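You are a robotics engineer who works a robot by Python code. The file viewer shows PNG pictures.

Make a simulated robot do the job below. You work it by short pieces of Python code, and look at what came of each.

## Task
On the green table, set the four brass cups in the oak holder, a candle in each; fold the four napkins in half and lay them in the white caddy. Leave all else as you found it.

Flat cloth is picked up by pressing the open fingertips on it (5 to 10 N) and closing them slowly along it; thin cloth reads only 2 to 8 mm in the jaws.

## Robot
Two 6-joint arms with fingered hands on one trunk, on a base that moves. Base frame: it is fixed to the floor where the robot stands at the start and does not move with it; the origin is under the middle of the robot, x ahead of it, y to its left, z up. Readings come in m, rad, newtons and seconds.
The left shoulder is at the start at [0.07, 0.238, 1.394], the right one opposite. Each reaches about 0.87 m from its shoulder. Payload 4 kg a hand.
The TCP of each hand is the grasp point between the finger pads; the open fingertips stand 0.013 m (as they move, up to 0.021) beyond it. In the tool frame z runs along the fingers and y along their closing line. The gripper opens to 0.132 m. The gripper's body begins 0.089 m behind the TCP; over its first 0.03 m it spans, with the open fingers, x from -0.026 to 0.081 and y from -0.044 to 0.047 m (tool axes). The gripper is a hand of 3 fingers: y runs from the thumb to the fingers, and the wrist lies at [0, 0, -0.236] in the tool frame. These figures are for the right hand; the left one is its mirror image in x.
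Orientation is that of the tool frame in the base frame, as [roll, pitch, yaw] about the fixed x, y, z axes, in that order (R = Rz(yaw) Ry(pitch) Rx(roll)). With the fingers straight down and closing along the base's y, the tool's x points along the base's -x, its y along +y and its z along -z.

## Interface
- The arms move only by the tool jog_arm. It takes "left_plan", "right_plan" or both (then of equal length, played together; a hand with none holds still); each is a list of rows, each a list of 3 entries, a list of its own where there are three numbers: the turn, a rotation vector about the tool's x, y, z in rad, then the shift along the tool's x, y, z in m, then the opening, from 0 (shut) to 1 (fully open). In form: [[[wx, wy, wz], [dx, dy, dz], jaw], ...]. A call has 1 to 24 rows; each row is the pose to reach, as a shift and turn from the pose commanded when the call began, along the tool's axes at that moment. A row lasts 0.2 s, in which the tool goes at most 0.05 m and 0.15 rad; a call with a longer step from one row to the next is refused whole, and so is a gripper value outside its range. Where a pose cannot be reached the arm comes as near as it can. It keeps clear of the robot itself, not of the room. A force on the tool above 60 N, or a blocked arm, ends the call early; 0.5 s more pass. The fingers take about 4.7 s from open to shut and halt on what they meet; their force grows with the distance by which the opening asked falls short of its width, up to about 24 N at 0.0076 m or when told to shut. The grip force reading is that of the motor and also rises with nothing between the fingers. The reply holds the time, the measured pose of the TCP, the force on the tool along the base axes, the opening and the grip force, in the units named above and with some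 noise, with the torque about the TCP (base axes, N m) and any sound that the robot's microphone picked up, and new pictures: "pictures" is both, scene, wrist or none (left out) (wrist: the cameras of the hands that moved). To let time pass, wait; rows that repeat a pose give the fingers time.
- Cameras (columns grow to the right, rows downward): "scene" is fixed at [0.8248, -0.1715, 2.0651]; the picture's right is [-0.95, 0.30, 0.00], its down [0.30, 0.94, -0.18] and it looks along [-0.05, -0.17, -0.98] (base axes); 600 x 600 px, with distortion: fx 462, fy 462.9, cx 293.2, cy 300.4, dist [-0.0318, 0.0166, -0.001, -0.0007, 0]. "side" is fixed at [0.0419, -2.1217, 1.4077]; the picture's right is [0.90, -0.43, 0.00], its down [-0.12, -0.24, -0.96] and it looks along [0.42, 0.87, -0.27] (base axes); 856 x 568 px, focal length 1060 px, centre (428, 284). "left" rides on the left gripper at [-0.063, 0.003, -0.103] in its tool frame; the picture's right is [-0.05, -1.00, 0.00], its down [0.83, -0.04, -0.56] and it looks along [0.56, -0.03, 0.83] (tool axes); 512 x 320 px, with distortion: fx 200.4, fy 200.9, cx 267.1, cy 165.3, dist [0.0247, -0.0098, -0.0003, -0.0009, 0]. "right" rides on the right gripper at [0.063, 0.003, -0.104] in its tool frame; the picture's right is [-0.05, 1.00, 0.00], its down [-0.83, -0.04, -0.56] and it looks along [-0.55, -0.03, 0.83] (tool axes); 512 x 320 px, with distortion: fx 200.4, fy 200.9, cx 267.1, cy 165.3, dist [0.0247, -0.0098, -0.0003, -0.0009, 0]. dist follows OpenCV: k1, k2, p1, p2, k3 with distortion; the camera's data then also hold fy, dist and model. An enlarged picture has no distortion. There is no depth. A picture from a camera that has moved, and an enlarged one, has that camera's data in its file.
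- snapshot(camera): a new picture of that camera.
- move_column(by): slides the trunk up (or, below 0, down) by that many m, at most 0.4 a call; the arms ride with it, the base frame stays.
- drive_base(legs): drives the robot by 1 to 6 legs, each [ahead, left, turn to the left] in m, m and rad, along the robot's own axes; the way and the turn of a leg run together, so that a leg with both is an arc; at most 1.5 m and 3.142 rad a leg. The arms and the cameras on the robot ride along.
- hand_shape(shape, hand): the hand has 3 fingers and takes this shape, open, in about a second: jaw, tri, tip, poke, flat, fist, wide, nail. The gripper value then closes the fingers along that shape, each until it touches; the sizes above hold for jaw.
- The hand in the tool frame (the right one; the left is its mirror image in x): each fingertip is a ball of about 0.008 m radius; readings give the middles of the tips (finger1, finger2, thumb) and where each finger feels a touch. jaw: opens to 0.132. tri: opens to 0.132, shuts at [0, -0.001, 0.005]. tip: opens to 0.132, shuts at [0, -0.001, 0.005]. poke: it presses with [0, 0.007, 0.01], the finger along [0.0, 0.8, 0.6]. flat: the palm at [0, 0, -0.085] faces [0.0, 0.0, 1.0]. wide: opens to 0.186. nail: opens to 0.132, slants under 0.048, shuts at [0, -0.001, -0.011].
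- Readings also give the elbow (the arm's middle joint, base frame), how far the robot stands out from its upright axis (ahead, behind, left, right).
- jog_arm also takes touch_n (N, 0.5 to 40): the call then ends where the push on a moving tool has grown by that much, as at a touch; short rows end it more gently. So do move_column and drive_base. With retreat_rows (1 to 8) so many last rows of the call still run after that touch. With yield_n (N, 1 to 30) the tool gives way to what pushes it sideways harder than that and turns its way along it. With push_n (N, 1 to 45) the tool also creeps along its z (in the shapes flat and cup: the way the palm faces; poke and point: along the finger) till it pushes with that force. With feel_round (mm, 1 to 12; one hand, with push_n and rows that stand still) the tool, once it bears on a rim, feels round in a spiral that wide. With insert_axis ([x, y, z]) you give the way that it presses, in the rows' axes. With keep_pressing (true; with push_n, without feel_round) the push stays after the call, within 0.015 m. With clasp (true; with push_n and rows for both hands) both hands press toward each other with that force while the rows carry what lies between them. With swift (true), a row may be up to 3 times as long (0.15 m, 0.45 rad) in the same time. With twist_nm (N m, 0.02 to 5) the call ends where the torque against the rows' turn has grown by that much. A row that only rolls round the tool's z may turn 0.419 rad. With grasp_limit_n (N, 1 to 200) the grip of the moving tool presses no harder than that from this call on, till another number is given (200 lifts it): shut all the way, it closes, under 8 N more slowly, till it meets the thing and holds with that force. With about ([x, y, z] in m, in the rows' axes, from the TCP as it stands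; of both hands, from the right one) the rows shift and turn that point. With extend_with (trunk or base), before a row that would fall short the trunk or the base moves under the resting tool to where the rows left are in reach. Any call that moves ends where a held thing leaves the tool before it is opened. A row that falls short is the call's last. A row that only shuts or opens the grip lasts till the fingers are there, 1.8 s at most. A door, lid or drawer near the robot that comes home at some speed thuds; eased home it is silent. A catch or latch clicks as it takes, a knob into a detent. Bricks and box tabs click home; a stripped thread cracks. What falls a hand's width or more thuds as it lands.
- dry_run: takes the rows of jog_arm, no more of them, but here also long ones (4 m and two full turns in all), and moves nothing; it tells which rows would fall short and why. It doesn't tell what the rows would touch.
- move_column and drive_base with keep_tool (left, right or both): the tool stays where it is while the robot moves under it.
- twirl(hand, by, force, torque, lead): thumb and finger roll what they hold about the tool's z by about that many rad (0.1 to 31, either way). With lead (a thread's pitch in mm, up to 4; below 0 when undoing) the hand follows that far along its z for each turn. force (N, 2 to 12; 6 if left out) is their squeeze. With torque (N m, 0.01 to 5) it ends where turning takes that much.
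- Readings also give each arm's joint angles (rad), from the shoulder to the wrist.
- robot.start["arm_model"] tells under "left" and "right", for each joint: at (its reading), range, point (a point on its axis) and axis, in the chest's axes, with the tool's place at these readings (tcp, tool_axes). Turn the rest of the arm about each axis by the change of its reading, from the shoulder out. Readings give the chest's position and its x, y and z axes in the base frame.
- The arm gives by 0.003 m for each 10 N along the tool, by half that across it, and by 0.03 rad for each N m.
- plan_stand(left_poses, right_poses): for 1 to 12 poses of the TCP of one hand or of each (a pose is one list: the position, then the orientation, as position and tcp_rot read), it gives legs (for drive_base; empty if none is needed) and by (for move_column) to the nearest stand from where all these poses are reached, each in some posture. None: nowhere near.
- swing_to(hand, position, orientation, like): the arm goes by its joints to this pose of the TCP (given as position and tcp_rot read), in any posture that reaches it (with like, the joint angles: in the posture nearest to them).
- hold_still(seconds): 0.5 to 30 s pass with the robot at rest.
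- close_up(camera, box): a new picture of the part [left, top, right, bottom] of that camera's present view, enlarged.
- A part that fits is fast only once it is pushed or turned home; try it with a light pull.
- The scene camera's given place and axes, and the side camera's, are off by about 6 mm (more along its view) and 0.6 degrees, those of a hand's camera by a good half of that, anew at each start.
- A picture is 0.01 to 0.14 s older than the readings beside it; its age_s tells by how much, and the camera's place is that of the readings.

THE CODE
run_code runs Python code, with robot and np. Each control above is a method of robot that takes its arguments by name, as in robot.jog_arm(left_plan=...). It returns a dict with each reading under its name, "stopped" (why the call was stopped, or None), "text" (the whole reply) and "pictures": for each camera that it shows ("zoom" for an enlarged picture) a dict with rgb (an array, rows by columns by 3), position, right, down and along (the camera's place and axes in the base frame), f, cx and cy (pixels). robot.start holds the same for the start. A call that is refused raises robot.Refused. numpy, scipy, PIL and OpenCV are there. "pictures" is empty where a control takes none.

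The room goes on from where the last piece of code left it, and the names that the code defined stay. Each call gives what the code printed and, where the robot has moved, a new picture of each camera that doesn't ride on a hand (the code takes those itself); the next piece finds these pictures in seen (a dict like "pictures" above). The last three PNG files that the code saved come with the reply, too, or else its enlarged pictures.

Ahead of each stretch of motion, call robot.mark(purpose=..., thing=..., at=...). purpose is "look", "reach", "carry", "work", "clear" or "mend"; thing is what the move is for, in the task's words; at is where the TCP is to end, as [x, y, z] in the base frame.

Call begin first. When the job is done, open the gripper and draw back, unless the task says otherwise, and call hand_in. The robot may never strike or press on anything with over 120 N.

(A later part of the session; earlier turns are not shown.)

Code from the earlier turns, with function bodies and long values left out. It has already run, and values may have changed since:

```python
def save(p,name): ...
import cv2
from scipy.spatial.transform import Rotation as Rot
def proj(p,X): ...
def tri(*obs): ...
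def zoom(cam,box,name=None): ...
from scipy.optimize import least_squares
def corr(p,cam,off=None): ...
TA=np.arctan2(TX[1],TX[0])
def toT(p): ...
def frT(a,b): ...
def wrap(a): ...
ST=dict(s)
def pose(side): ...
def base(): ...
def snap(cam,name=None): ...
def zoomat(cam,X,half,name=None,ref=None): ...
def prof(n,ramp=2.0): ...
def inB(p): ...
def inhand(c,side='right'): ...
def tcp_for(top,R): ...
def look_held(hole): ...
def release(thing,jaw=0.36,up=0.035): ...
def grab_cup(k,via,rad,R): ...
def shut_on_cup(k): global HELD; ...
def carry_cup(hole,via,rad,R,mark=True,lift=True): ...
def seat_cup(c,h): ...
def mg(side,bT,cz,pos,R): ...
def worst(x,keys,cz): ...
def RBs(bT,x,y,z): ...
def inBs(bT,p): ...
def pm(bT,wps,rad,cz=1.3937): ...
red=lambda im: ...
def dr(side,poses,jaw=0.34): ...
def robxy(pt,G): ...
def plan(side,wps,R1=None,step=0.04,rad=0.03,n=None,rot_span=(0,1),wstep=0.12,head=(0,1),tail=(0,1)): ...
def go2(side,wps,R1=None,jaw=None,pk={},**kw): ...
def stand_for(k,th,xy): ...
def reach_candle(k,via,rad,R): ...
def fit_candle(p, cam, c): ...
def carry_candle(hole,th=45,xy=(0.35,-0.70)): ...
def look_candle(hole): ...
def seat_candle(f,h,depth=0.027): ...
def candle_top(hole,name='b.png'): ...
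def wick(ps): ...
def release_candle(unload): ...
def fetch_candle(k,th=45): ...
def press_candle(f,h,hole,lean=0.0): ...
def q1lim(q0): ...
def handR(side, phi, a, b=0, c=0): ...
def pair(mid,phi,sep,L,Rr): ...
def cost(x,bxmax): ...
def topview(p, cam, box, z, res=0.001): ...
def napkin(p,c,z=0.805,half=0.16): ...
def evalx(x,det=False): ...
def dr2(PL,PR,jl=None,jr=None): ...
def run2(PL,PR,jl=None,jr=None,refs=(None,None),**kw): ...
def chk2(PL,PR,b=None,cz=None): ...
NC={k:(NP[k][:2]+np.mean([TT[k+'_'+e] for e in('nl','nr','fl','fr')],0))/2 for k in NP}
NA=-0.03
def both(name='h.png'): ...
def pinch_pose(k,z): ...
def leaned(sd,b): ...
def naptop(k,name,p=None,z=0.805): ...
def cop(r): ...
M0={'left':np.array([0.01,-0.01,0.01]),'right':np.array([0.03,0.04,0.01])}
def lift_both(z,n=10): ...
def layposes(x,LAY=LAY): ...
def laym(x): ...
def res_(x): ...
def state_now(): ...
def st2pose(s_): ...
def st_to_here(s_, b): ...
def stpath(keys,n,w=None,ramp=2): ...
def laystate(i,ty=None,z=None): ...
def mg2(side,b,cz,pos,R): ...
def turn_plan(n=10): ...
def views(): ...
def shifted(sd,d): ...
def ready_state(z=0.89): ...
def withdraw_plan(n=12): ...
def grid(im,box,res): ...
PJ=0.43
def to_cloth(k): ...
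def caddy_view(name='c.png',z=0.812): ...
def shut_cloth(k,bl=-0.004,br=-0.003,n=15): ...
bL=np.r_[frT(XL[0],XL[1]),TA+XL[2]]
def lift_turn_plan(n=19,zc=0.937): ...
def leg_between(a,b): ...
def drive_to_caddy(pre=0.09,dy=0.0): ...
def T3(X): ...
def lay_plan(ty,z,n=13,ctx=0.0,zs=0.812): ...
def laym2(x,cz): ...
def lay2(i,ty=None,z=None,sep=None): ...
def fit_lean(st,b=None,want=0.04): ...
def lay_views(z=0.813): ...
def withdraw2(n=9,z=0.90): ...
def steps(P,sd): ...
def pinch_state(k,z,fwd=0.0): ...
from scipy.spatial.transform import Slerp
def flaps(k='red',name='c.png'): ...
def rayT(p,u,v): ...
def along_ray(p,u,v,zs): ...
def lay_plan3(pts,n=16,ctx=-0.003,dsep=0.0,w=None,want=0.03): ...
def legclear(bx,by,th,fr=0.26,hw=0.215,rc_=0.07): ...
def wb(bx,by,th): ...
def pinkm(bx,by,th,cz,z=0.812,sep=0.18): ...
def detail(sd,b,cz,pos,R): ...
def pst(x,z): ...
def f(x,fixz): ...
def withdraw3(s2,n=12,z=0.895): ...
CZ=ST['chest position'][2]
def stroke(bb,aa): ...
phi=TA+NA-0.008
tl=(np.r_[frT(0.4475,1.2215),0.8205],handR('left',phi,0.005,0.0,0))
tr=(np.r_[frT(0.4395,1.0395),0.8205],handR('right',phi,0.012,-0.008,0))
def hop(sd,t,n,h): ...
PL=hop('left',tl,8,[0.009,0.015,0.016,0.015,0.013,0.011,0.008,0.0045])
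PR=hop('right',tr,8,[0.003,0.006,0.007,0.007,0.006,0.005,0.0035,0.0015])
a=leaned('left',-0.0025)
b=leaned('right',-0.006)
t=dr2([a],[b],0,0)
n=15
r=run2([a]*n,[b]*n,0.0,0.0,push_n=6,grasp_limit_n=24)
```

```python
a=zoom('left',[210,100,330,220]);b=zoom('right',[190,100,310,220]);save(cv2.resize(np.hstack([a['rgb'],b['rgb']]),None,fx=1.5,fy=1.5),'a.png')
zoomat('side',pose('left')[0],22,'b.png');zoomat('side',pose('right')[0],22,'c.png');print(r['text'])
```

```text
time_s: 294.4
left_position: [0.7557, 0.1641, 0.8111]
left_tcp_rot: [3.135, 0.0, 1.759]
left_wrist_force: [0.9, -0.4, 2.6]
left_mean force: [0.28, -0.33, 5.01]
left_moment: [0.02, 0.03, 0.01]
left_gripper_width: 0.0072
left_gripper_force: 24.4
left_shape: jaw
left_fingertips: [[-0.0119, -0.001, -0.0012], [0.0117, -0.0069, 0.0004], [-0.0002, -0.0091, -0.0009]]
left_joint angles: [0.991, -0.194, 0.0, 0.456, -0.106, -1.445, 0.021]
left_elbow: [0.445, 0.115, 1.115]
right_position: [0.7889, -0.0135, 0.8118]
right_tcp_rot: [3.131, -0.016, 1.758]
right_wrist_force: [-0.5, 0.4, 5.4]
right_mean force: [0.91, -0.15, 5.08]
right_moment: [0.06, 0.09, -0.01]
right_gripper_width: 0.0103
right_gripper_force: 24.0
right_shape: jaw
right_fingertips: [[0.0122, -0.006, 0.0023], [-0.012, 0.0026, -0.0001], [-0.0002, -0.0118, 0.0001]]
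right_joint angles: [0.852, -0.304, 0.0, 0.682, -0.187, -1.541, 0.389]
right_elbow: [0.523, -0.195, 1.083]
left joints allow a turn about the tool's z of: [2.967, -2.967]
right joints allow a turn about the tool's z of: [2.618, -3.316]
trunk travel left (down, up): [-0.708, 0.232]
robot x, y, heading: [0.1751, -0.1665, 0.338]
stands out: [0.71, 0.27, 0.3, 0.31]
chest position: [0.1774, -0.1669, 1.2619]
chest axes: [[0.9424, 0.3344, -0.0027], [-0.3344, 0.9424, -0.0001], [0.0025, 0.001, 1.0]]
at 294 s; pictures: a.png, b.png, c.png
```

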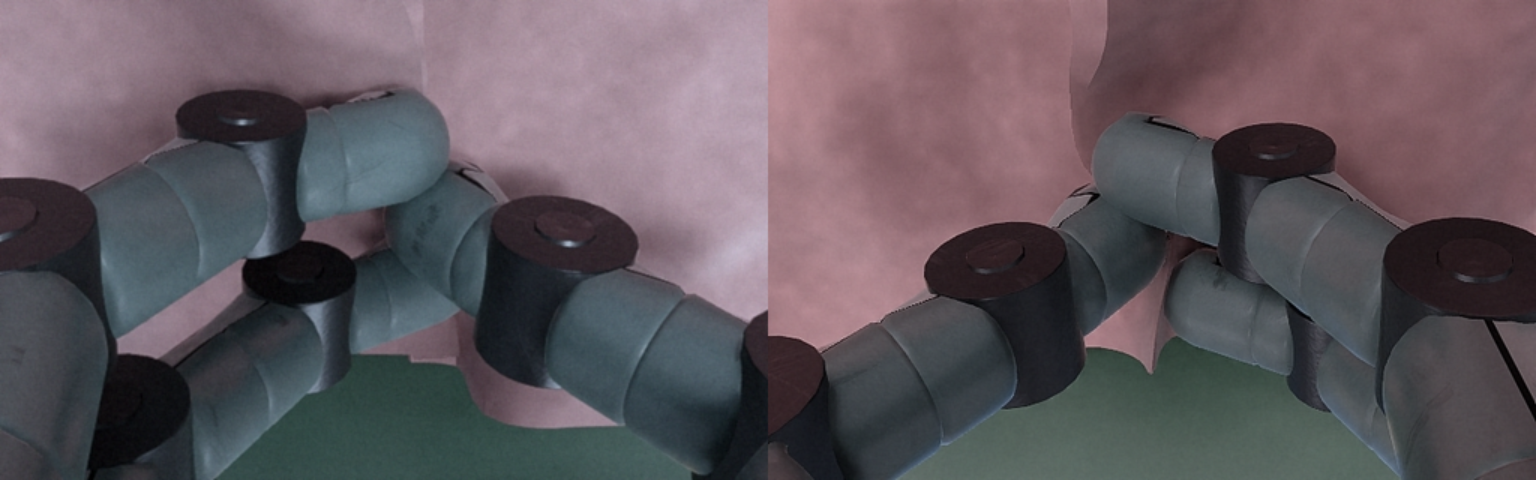

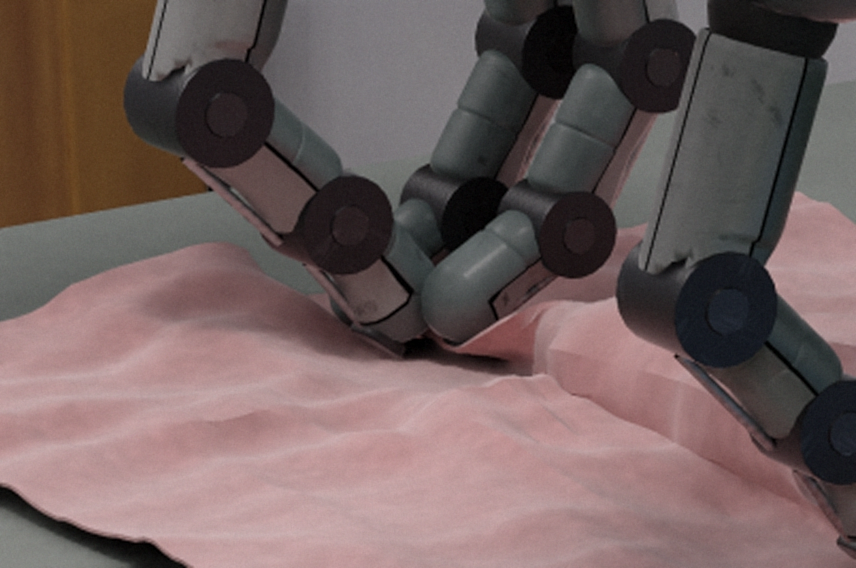

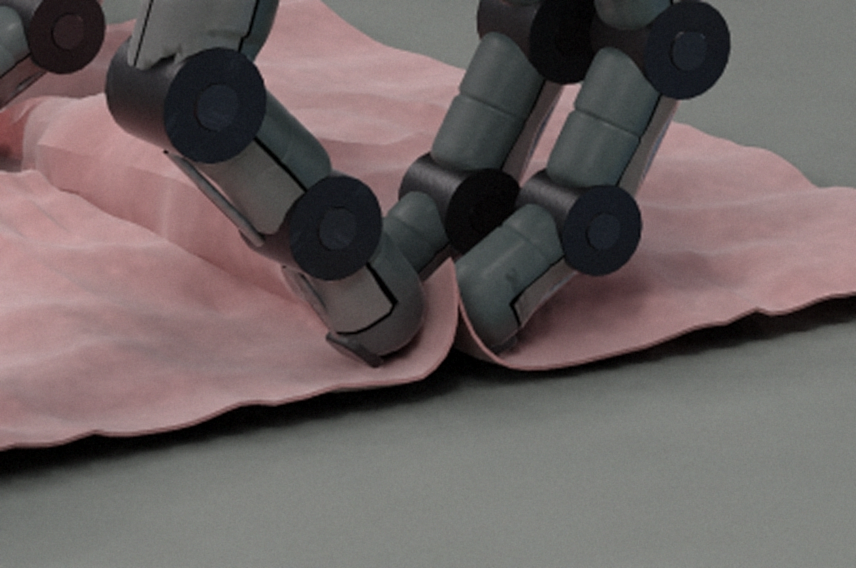

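```python
robot.mark(purpose='work',thing='napkin',at=[*map(float,frT(0.443,1.13)),0.83])
Z=[0.004,0.011,0.017,0.020]
pl,Rl=pose('left');pr,Rr=pose('right');fwv=np.array([np.cos(TA+NA),np.sin(TA+NA),0])
PL=[(pl+[0,0,z],Rl) for z in Z];PR=[(pr+[0,0,z],Rot.from_rotvec(fwv*z*1.5).as_matrix()@Rr) for z in Z]
t=dr2(PL,PR,0,0);print(t.split('\n')[0]);assert 'every row' in t
r=run2(PL,PR,0,0);print(r['left_fingertips'],r['right_fingertips'],state_now())
flaps('pink');zoomat('side',np.r_[frT(*NC['pink']),0.83],50,'b.png')
```

```text
every row is in reach
left t 295.7 stop None pos [0.7552, 0.1642, 0.8295] rot [3.135, 0.002, 1.759] F [0.0, -0.1, 0.0] w 0.0034 gf 24.0
right t 295.7 stop None pos [0.7883, -0.014, 0.8284] rot [3.135, -0.038, 1.756] F [0.2, -0.3, -0.1] w 0.0076 gf 24.0
    {"left joints allow a turn about the tool's z of": [2.967, -2.967], "right joints allow a turn about the tool's z of": [2.618, -3.316]}
[[-0.012, -0.0018, 0.0004], [0.0117, -0.0071, 0.0019], [0.0002, -0.0069, -0.0004]] [[0.012, -0.0054, 0.0028], [-0.0119, 0.0016, 0.0002], [0.0003, -0.0109, 0.0011]] [ 0.7717  0.0751  0.829   0.1837  0.1812  0.002  -0.0066  0.0046  0.038
 -0.0065  0.0015]
left [0.4469 1.2214] 0.8295 [array([0.4446, 1.2095, 0.8291]), array([0.4403, 1.2334, 0.8275]), array([0.44  , 1.2219, 0.8299])]
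right [0.439  1.0403] 0.8284 [array([0.4341, 1.0526, 0.826 ]), array([0.4401, 1.0284, 0.8278]), array([0.4281, 1.0411, 0.8272])]
top row tx 0.5860000000000001 0.5 mm/px
at 296 s; pictures: scene, side, c.png, h.png, b.png
```

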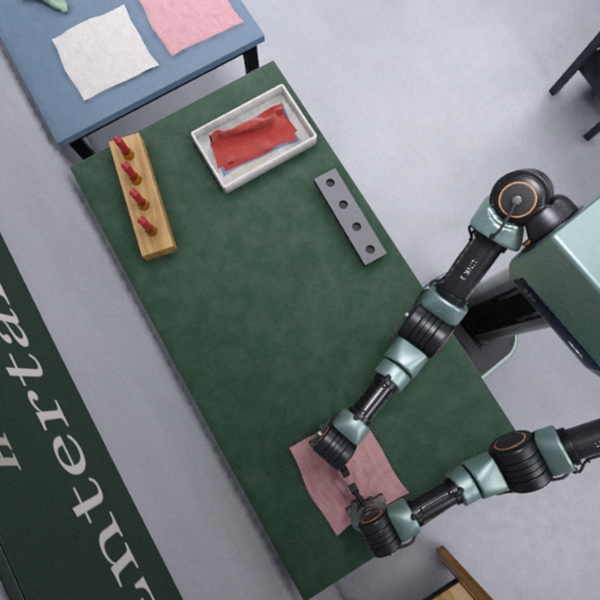

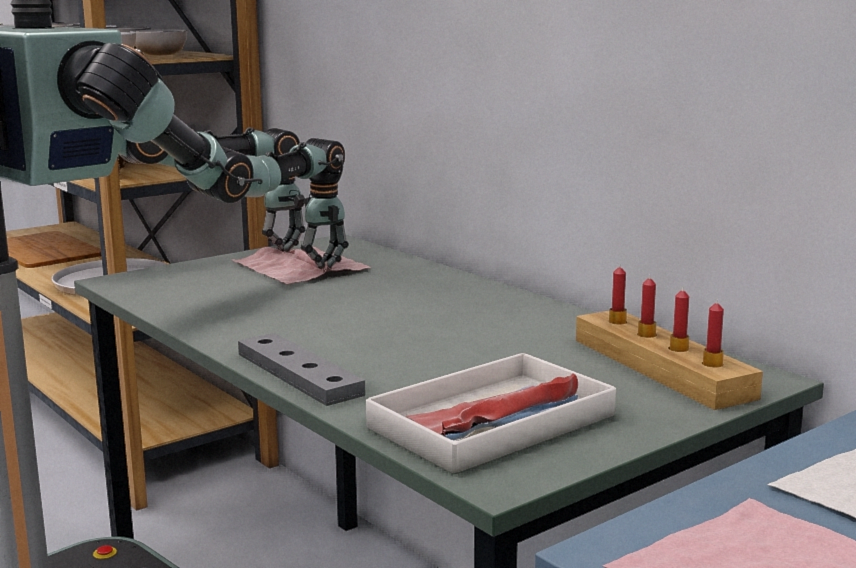

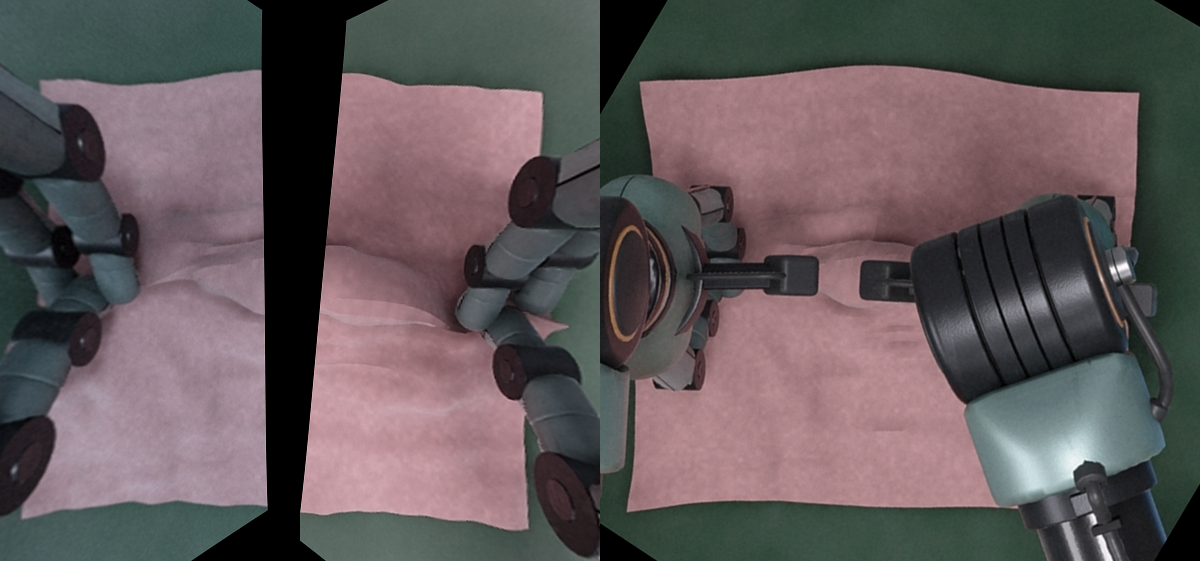

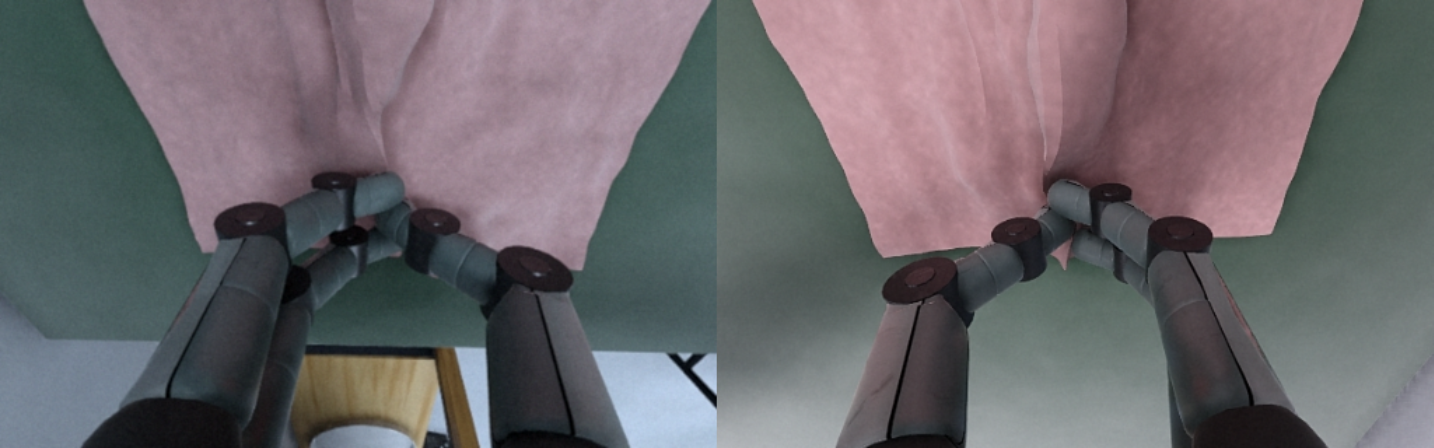

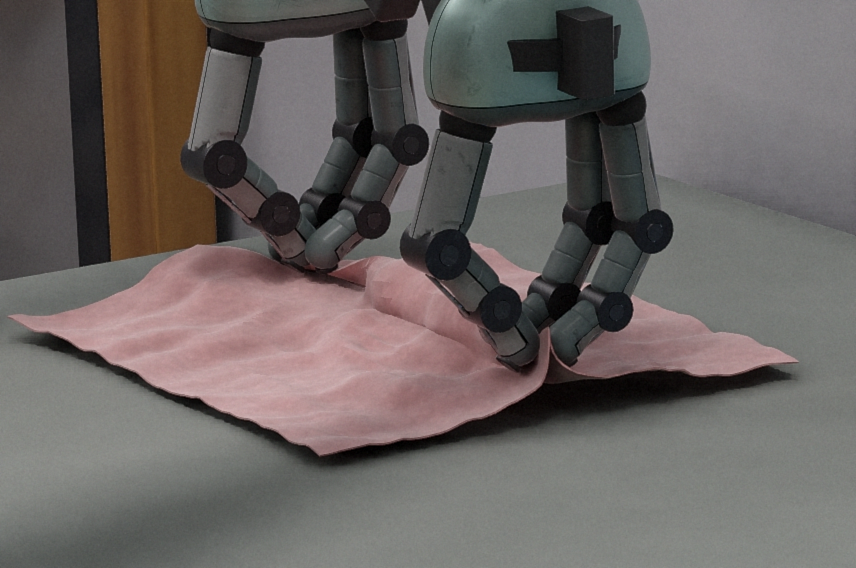

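```python
a=zoom('left',[210,100,330,220]);save(cv2.resize(a['rgb'],None,fx=1.5,fy=1.5),'a.png')
q=zoomat('side',pose('left')[0],22,'b.png');qc=corr(q,'side')
p,R=pose('left')
for t in ST['left_fingertips']: print(proj(qc,p+R@np.array(t)))
print(proj(qc,np.r_[frT(0.44,1.221),0.803]),proj(qc,np.r_[frT(0.44,1.221),0.82]))
zoomat('scene',np.r_[frT(0.44,1.21),0.81],35,'c.png')
```

```text
[[457.6314 301.5041]]
[[367.6762 289.2725]]
[[399.0046 288.6483]]
[[407.8552 435.2379]] [[403.8261 343.0969]]
at 296 s; pictures: a.png, b.png, c.png
```

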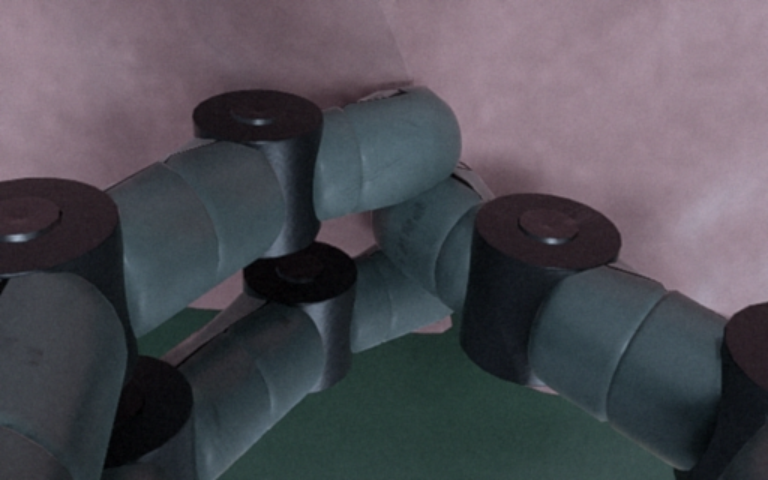

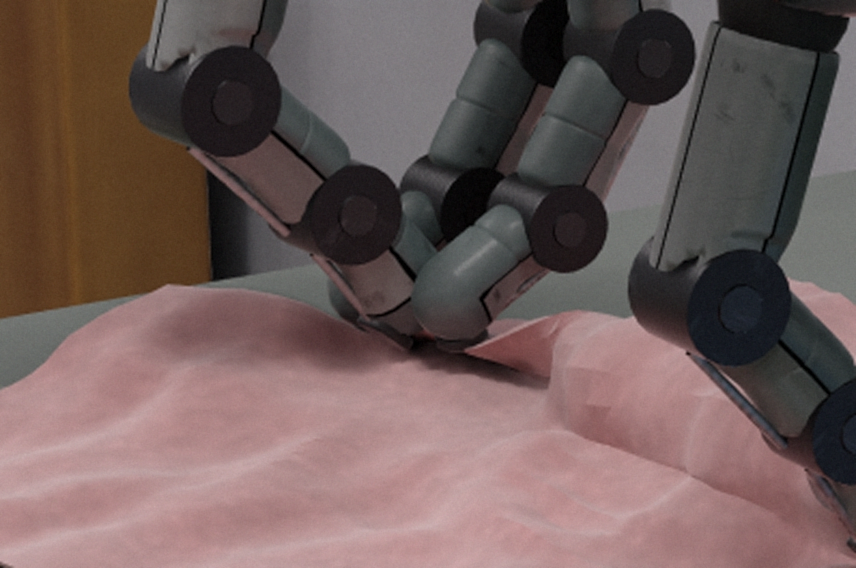

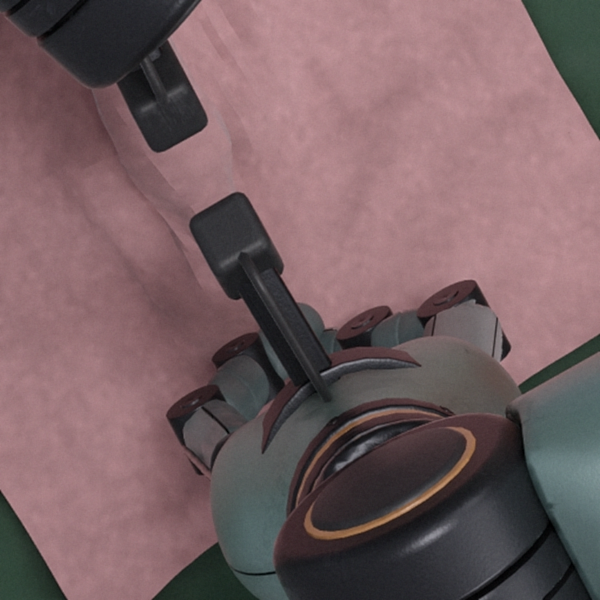

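```python
s0=state_now();s1=s0.copy();s1[2]=0.862;s1=fit_lean(s1,want=0.02);print(s1)
PL,PR=stpath([s0,(s0+s1)/2,s1],4);chk2(PL,PR);t=dr2(PL,PR,0,0);print(t.split('\n')[0]);assert 'every row' in t
r=run2(PL,PR,0,0);print(r['left_fingertips'],r['right_fingertips'],state_now())
flaps('pink');zoomat('side',np.r_[frT(*NC['pink']),0.84],50,'b.png')
```

```text
[ 0.7717  0.0751  0.862   0.1837  0.1812  0.002  -0.0066  0.0046  0.054
  0.0307  0.0015]
left [0.11 0.14 0.16 0.17]
right [0.   0.01 0.02 0.02]
every row is in reach
left t 297.6 stop None pos [0.756, 0.1645, 0.862] rot [3.135, 0.002, 1.759] F [-0.1, -0.4, -0.1] w 0.003 gf 24.1
right t 297.6 stop None pos [0.7885, -0.0146, 0.8623] rot [-3.117, -0.054, 1.756] F [0.3, 0.1, -0.2] w 0.0076 gf 23.9
    {"left joints allow a turn about the tool's z of": [2.967, -2.967], "right joints allow a turn about the tool's z of": [2.618, -3.316]}
[[-0.012, -0.0018, 0.0004], [0.0117, -0.0071, 0.0019], [0.0002, -0.0069, -0.0004]] [[0.0119, -0.0045, 0.0018], [-0.0119, 0.0016, 0.0002], [0.0003, -0.0109, 0.0011]] [ 0.7722  0.075   0.8621  0.1795  0.182   0.0019 -0.0066  0.0087  0.0539
  0.0249  0.0057]
left [0.4477 1.2215] 0.862 [array([0.4455, 1.2096, 0.8616]), array([0.4411, 1.2335, 0.86  ]), array([0.4408, 1.222 , 0.8624])]
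right [0.439  1.0397] 0.8623 [array([0.435 , 1.0518, 0.8613]), array([0.4401, 1.0278, 0.8614]), array([0.4281, 1.0405, 0.8615])]
top row tx 0.5860000000000001 0.5 mm/px
at 298 s; pictures: scene, side, c.png, h.png, b.png
```

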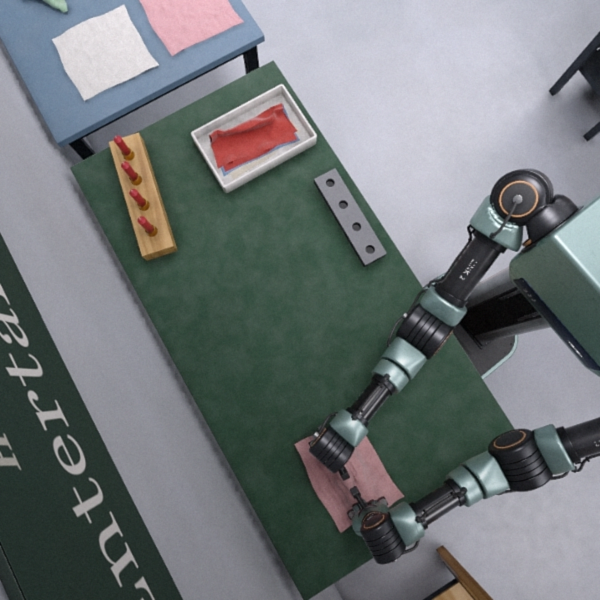

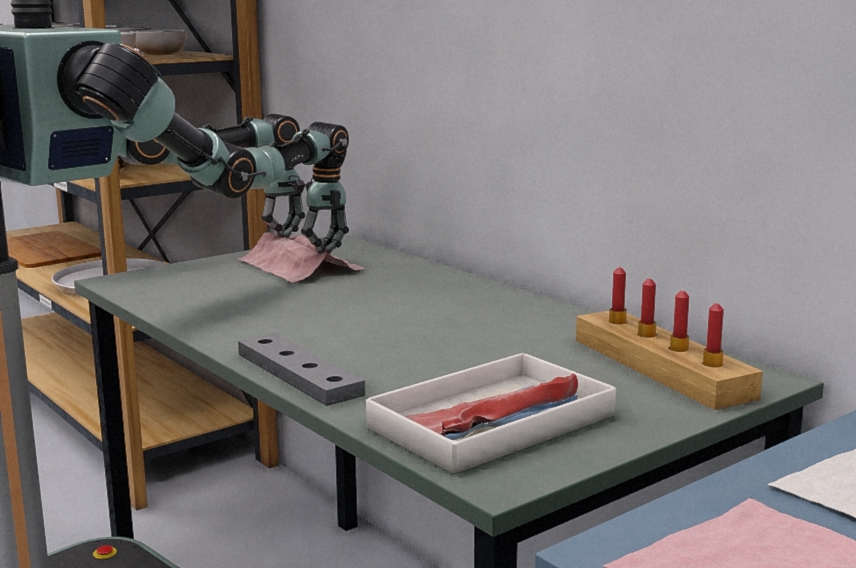

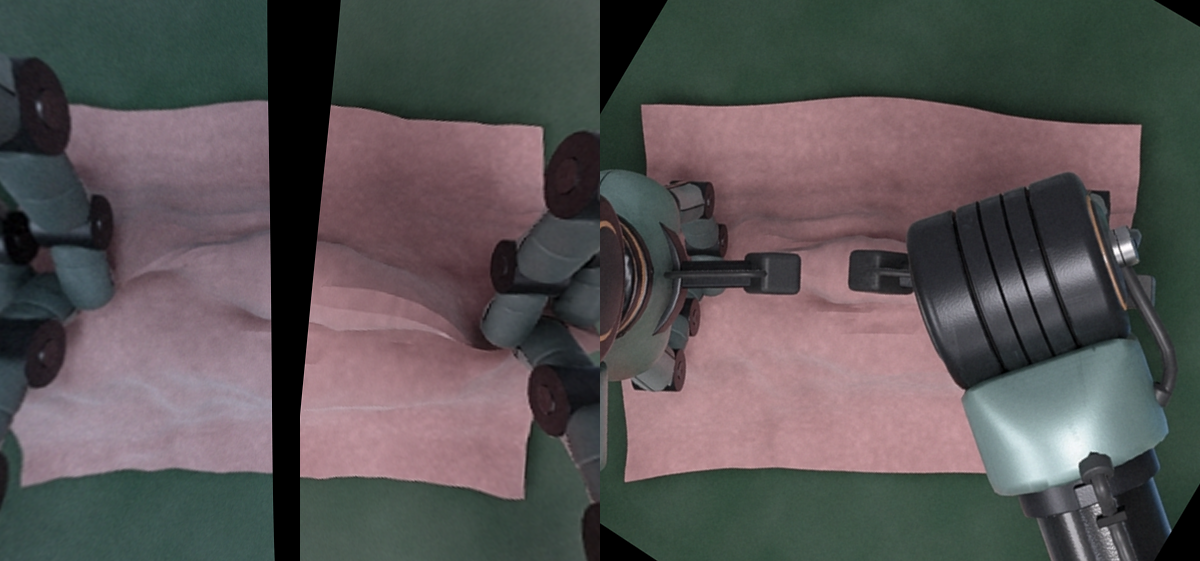

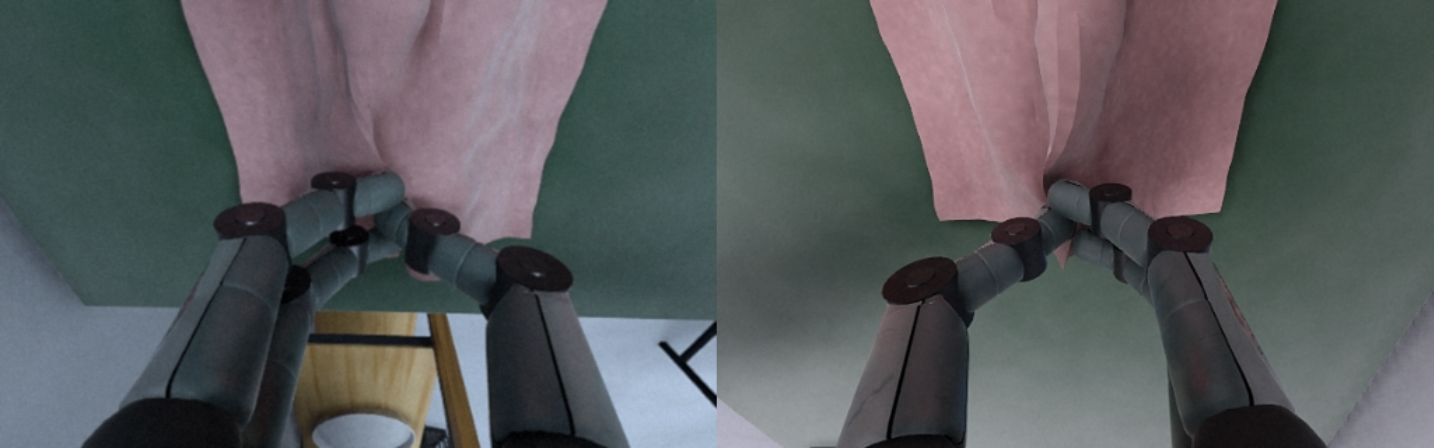

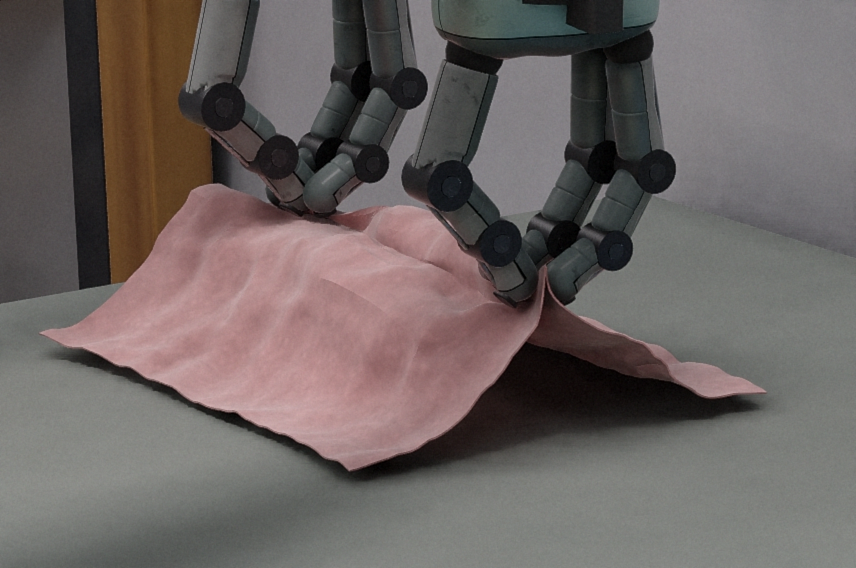

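```python
def lift_turn2(n,zc,zu):
    s0=state_now();su=s0.copy();su[2]=zu;su=fit_lean(su,want=0.025)
    s1=st_to_here(laystate(0,z=zc),bL);s1[4]=s0[4]-0.002;s1=fit_lean(s1,want=0.03);b=base();fw=np.array([np.cos(b[2]),np.sin(b[2])]);lf=np.array([-fw[1],fw[0]])
    a=(s0+su)/2;a=fit_lean(a,want=0.025)
    def mk(x):
        m=(su+s1)/2;m[3]=su[3]+wrap(s1[3]-su[3])/2;m[:2]+=x[0]*fw+x[1]*lf;m[2]=zc;m[[5,6,8,9]]+=x[2:6]
        return stpath([s0,a,su,m,s1],n,w=[0.6,0.6,0.95,0.95])
    def f(x):
        PL,PR=mk(x);k=n//3;m=np.array([mg2('left',b,CZ,*p)[0] for p in PL[k:]]+[mg2('right',b,CZ,*p)[0] for p in PR[k:]])
        return np.r_[x*[4,4,1,1,1,1],20*np.maximum(0,0.03-m)]
    x=least_squares(f,np.array([0.02,0.02,0.001,-0.03,0.03,0.001]),diff_step=1e-3,max_nfev=20).x;print(x,su[5:],s1[5:])
    return mk(x)
PL,PR=lift_turn2(17,0.953,0.938)
chk2(PL,PR);print(steps(PL,'left'),steps(PR,'right'));print(dr2(PL,PR,0,0))
for a,b in zip(PL,PR): print(toT(a[0]),a[0][2].round(3),toT(b[0]))
```

```text
[ 0.031   0.0086  0.      0.      0.041  -0.0264] [ 0.0019 -0.0066  0.0087  0.0661  0.0489  0.0057] [ 0.0546 -0.2312  0.      0.5813  0.1872  0.    ]
left [0.17 0.18 0.18 0.17 0.17 0.14 0.12 0.12 0.14 0.17 0.2  0.21 0.2  0.17
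 0.13 0.1  0.08]
right [0.02 0.02 0.02 0.02 0.02 0.02 0.03 0.04 0.03 0.03 0.04 0.05 0.05 0.04
 0.03 0.03 0.03]
(np.float64(0.014997201680885697), np.float64(0.07654809432578756)) (np.float64(0.020237840215585584), np.float64(0.10910066005195249))
every row is in reach
left fingertips at the last pose, as now bent (base frame): [[0.754, 0.116, 0.953], [0.757, 0.14, 0.949], [0.753, 0.129, 0.951]]
right fingertips at the last pose, as now bent (base frame): [[0.704, -0.033, 0.958], [0.704, -0.055, 0.946], [0.695, -0.042, 0.953]]
[0.4477 1.2215] 0.867 [0.439  1.0397]
[0.4477 1.2215] 0.875 [0.439  1.0397]
[0.4477 1.2215] 0.888 [0.439  1.0397]
[0.4477 1.2215] 0.901 [0.439  1.0397]
[0.4477 1.2215] 0.916 [0.439  1.0397]
[0.4477 1.2215] 0.931 [0.439  1.0397]
[0.4478 1.2215] 0.939 [0.439  1.0397]
[0.4514 1.2213] 0.944 [0.4375 1.0399]
[0.4584 1.2206] 0.948 [0.4345 1.0405]
[0.4665 1.2195] 0.951 [0.4304 1.0417]
[0.4737 1.2179] 0.953 [0.4259 1.0432]
[0.4773 1.2158] 0.953 [0.4202 1.0442]
[0.4747 1.2108] 0.953 [0.4087 1.0426]
[0.4671 1.2034] 0.953 [0.3924 1.0391]
[0.4558 1.1943] 0.953 [0.3728 1.0343]
[0.447  1.1876] 0.953 [0.3585 1.0308]
[0.4424 1.1842] 0.953 [0.3512 1.029 ]
at 298 s; pictures: scene, side
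```

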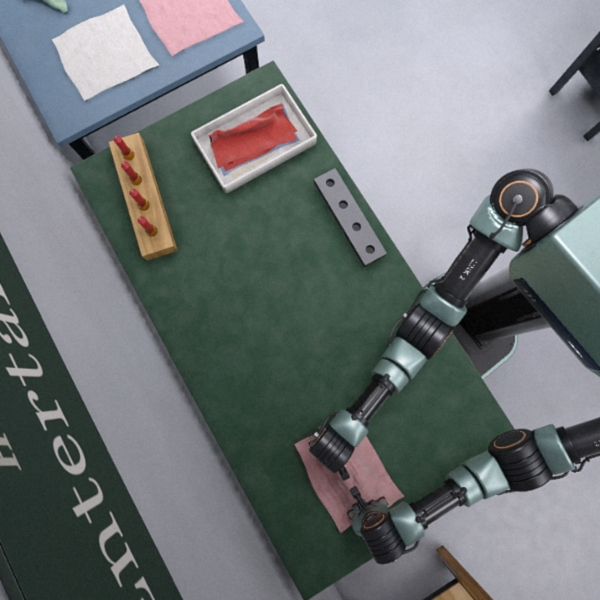

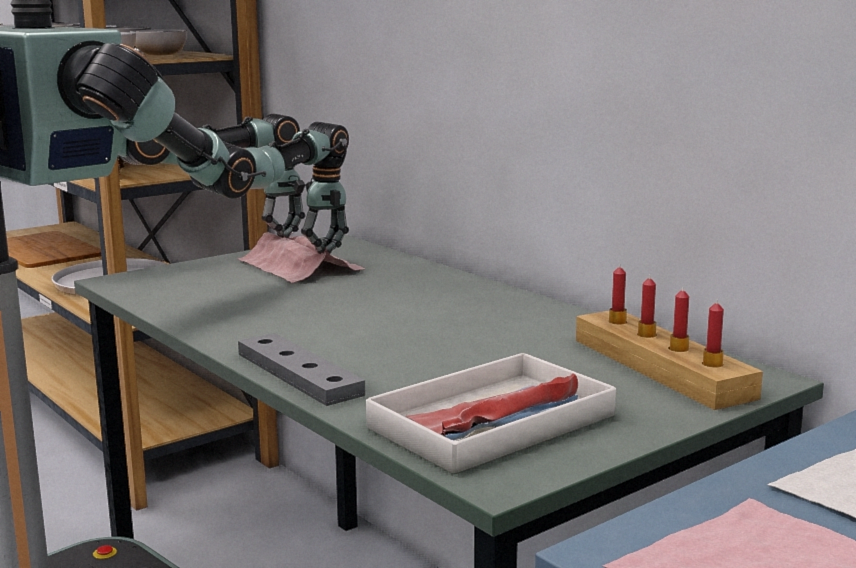

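```python
robot.mark(purpose='work',thing='napkin',at=[*map(float,(PL[-1][0]+PR[-1][0])/2)])
r=run2(PL,PR,0,0)
print(r['left_fingertips'],r['right_fingertips'])
both();m=(pose('left')[0]+pose('right')[0])/2;zoomat('side',m-[0,0,0.06],65,'b.png');zoomat('scene',m-[0,0,0.05],80,'a.png')
```

```text
left t 299.4 stop stopped in row 8 (left hand): the held thing left the tool; the commanded pose is now the measured one pos [0.7568, 0.1642, 0.9407] rot [3.133, 0.002, 1.751] F [0.3, -0.3, 0.0] w 0.0 gf 0.1
right t 299.4 stop stopped in row 8 (left hand): the held thing left the tool; the commanded pose is now the measured one pos [0.7877, -0.015, 0.9408] rot [-3.089, -0.077, 1.743] F [0.3, -0.3, -0.1] w 0.0076 gf 23.4
    {"left joints allow a turn about the tool's z of": [2.967, -2.967], "right joints allow a turn about the tool's z of": [2.618, -3.316], 'stopped in row 8 (left hand)': 'the held thing left the tool; the commanded pose is now the measured one'}
[[-0.0115, 0.0002, 0.0031], [0.0125, -0.0037, 0.0038], [-0.0003, -0.008, 0.0012]] [[0.0119, -0.0045, 0.0018], [-0.0119, 0.0016, 0.0002], [0.0003, -0.0109, 0.0011]]
at 300 s; pictures: scene, side, h.png, b.png, a.png
```

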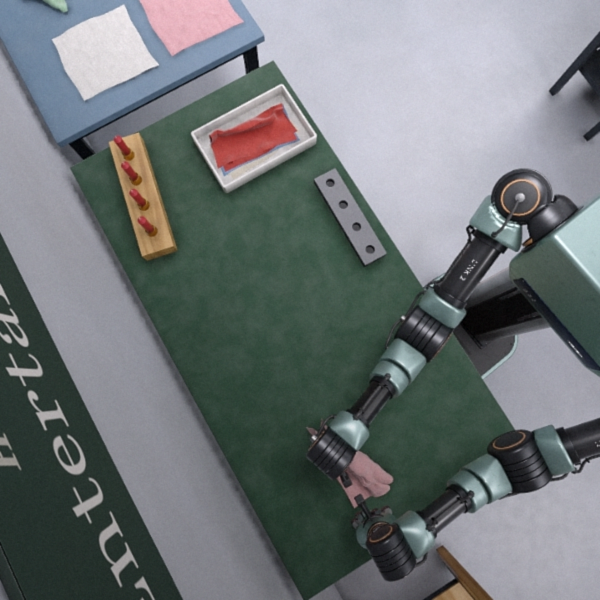

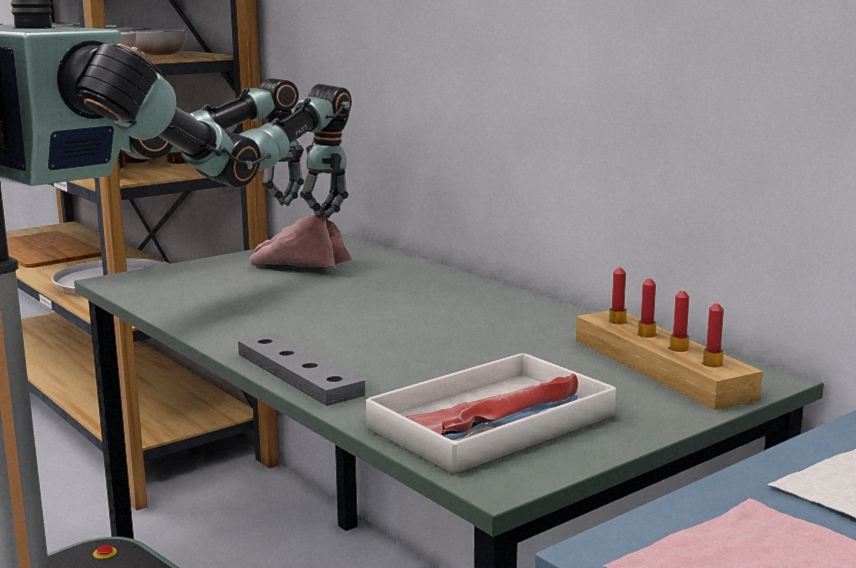

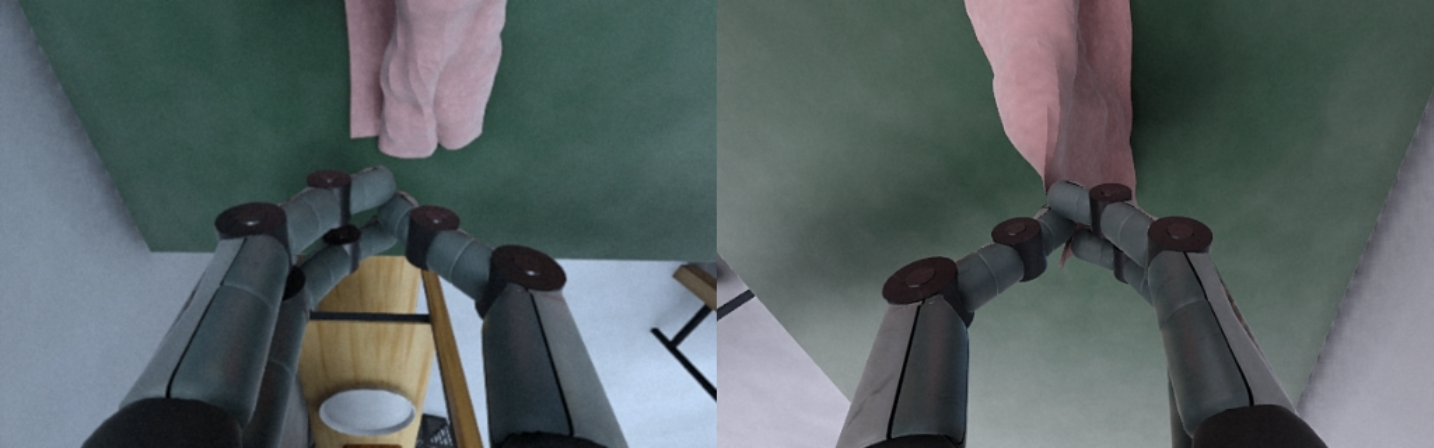

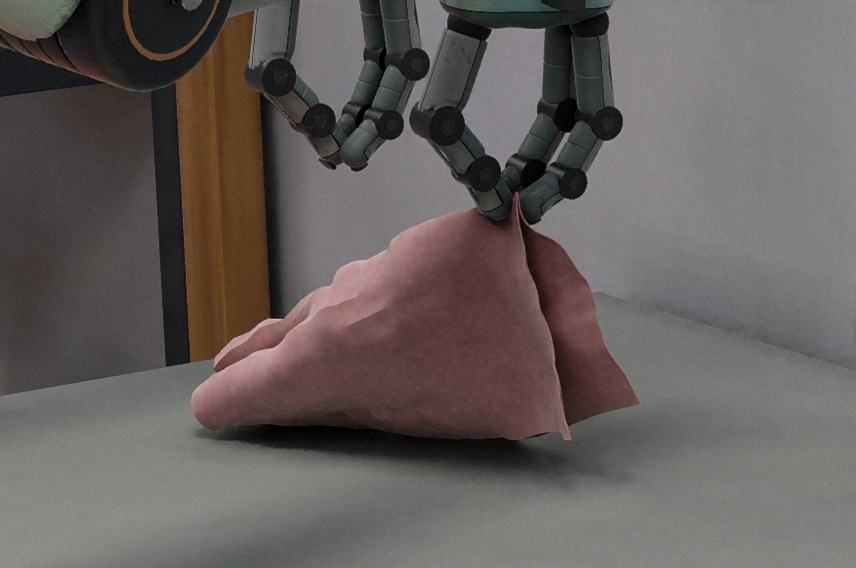

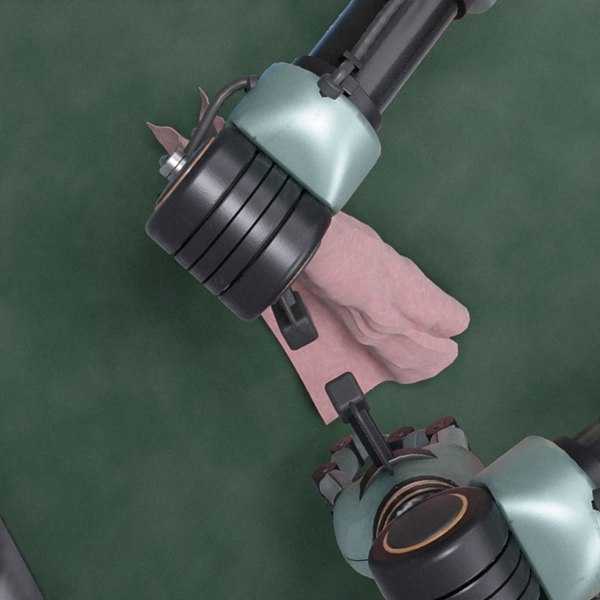

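```python
X0=np.r_[frT(0.42,1.18),0.825]
pS=zoomat('scene',X0,50,'a.png');sc=corr(pS,'scene')
q=zoomat('side',X0,45,'b.png');qc=corr(q,'side')
pL=zoom('left',[200,0,400,125]);lc=corr(pL,'left');save(cv2.resize(pL['rgb'],None,fx=2,fy=2),'c.png');print(pL['rgb'].shape)
```

```text
(320, 512, 3)
at 300 s; pictures: a.png, b.png, c.png
```

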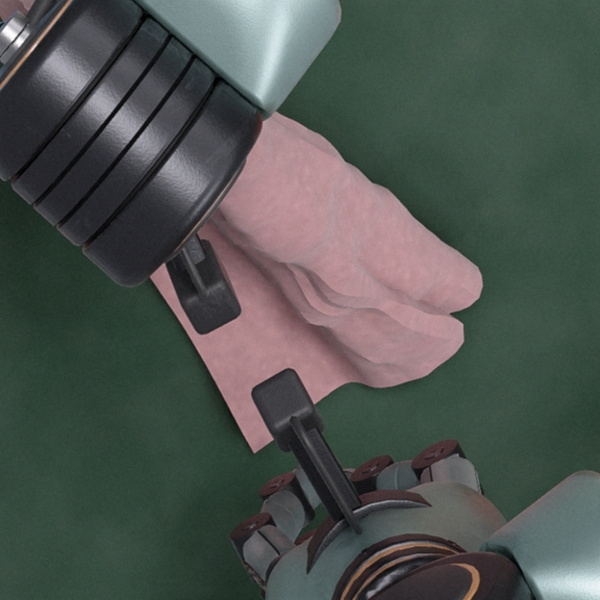

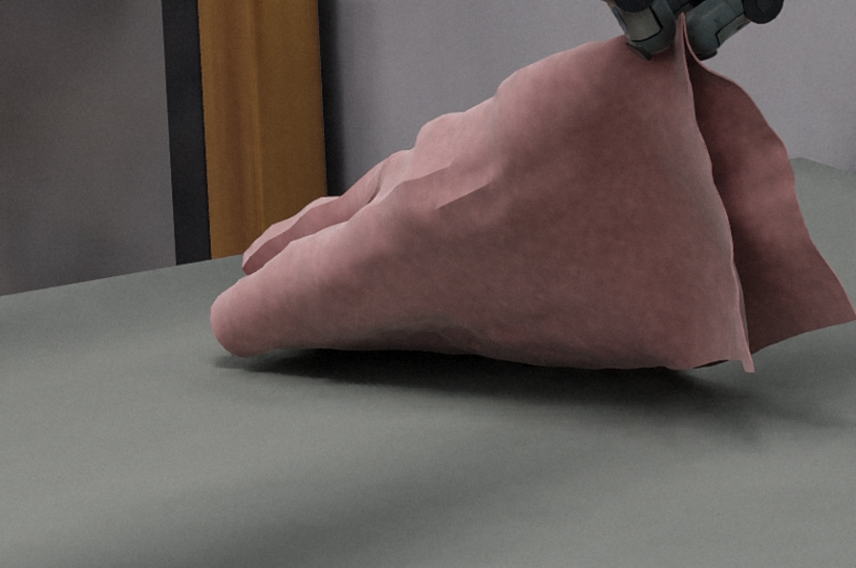

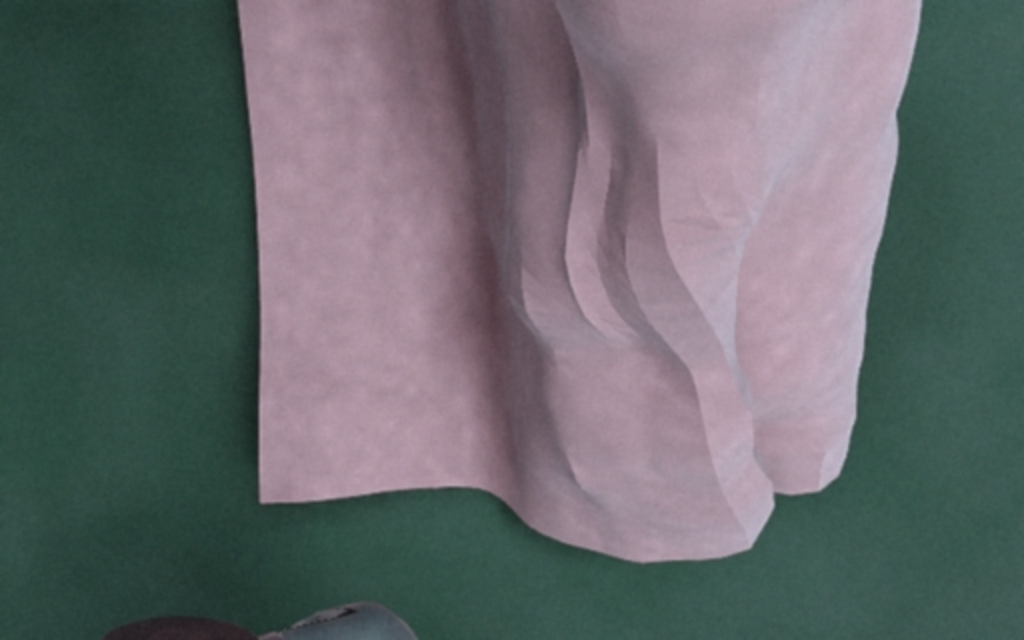

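```python
def T(*o):
    X,e=tri(*o);return np.r_[toT(X),X[2]].round(4),np.round(e,4)
print('far corner',T((sc,254,453),(lc,261/2,503/2)))
print('inflect',T((sc,352,382),(lc,480/2,488/2)))
print('h1 a',T((sc,378,388),(lc,545/2,535/2)))
print('h1 b',T((sc,425,376),(lc,645/2,561/2)))
print('h1 c',T((sc,464,345),(lc,752/2,548/2)),T((sc,464,345),(lc,752/2,548/2),(qc,246,252)))
print('h1 d',T((sc,464,325),(lc,774/2,500/2)),T((sc,464,325),(lc,774/2,500/2),(qc,243,268)))
print('h2',T((sc,476,300),(lc,822/2,490/2)),T((sc,482,286),(lc,845/2,462/2)),T((sc,482,286),(qc,211,312)))
print('h2 bottom',along_ray(qc,240,357,[0.803,0.806,0.81]))
print('valley start',T((sc,358,255),(lc,748/2,228/2)))
print('crest side',along_ray(qc,325,197,[0.85,0.855,0.86,0.865]),along_ray(qc,300,240,[0.84,0.845,0.85]))
print('corners right',along_ray(qc,752,372,[0.815,0.82,0.825,0.83]))
nb=[0.33,0.52,1.05,1.26]
save(np.hstack([topview(p,cn,nb,0.825,0.0004)[0] for p,cn in ((snap('left'),'left'),(pS,'scene'))]),'c.png')
```

```text
far corner (array([0.472 , 1.2324, 0.7838]), array([0.0001, 0.0001]))
inflect (array([0.4191, 1.2265, 0.7929]), array([0.0006, 0.0006]))
h1 a (array([0.4117, 1.2215, 0.8421]), array([0.0003, 0.0003]))
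h1 b (array([0.392 , 1.2266, 0.8439]), array([0.0002, 0.0002]))
h1 c (array([0.3709, 1.2247, 0.8421]), array([0.0005, 0.0005])) (array([0.37  , 1.2261, 0.8368]), array([0.0009, 0.0011, 0.0005]))
h1 d (array([0.3663, 1.2182, 0.8365]), array([0.0017, 0.0017])) (array([0.3654, 1.2193, 0.8326]), array([0.0019, 0.0019, 0.0003]))
h2 (array([0.3561, 1.2153, 0.8329]), array([0.0001, 0.0001])) (array([0.3505, 1.2121, 0.8279]), array([0.0009, 0.0009])) (array([0.3495, 1.2155, 0.8194]), array([0.0003, 0.0003]))
h2 bottom [[0.356, 1.209, 0.803], [0.351, 1.199, 0.806], [0.343, 1.185, 0.81]]
valley start (array([0.3903, 1.1683, 0.8602]), array([0.0012, 0.0012]))
crest side [[0.407, 1.232, 0.85], [0.397, 1.213, 0.855], [0.386, 1.195, 0.86], [0.376, 1.176, 0.865]] [[0.387, 1.216, 0.84], [0.377, 1.198, 0.845], [0.367, 1.18, 0.85]]
corners right [[0.462, 1.036, 0.815], [0.451, 1.02, 0.82], [0.441, 1.005, 0.825], [0.431, 0.989, 0.83]]
at 300 s; pictures: c.png
```

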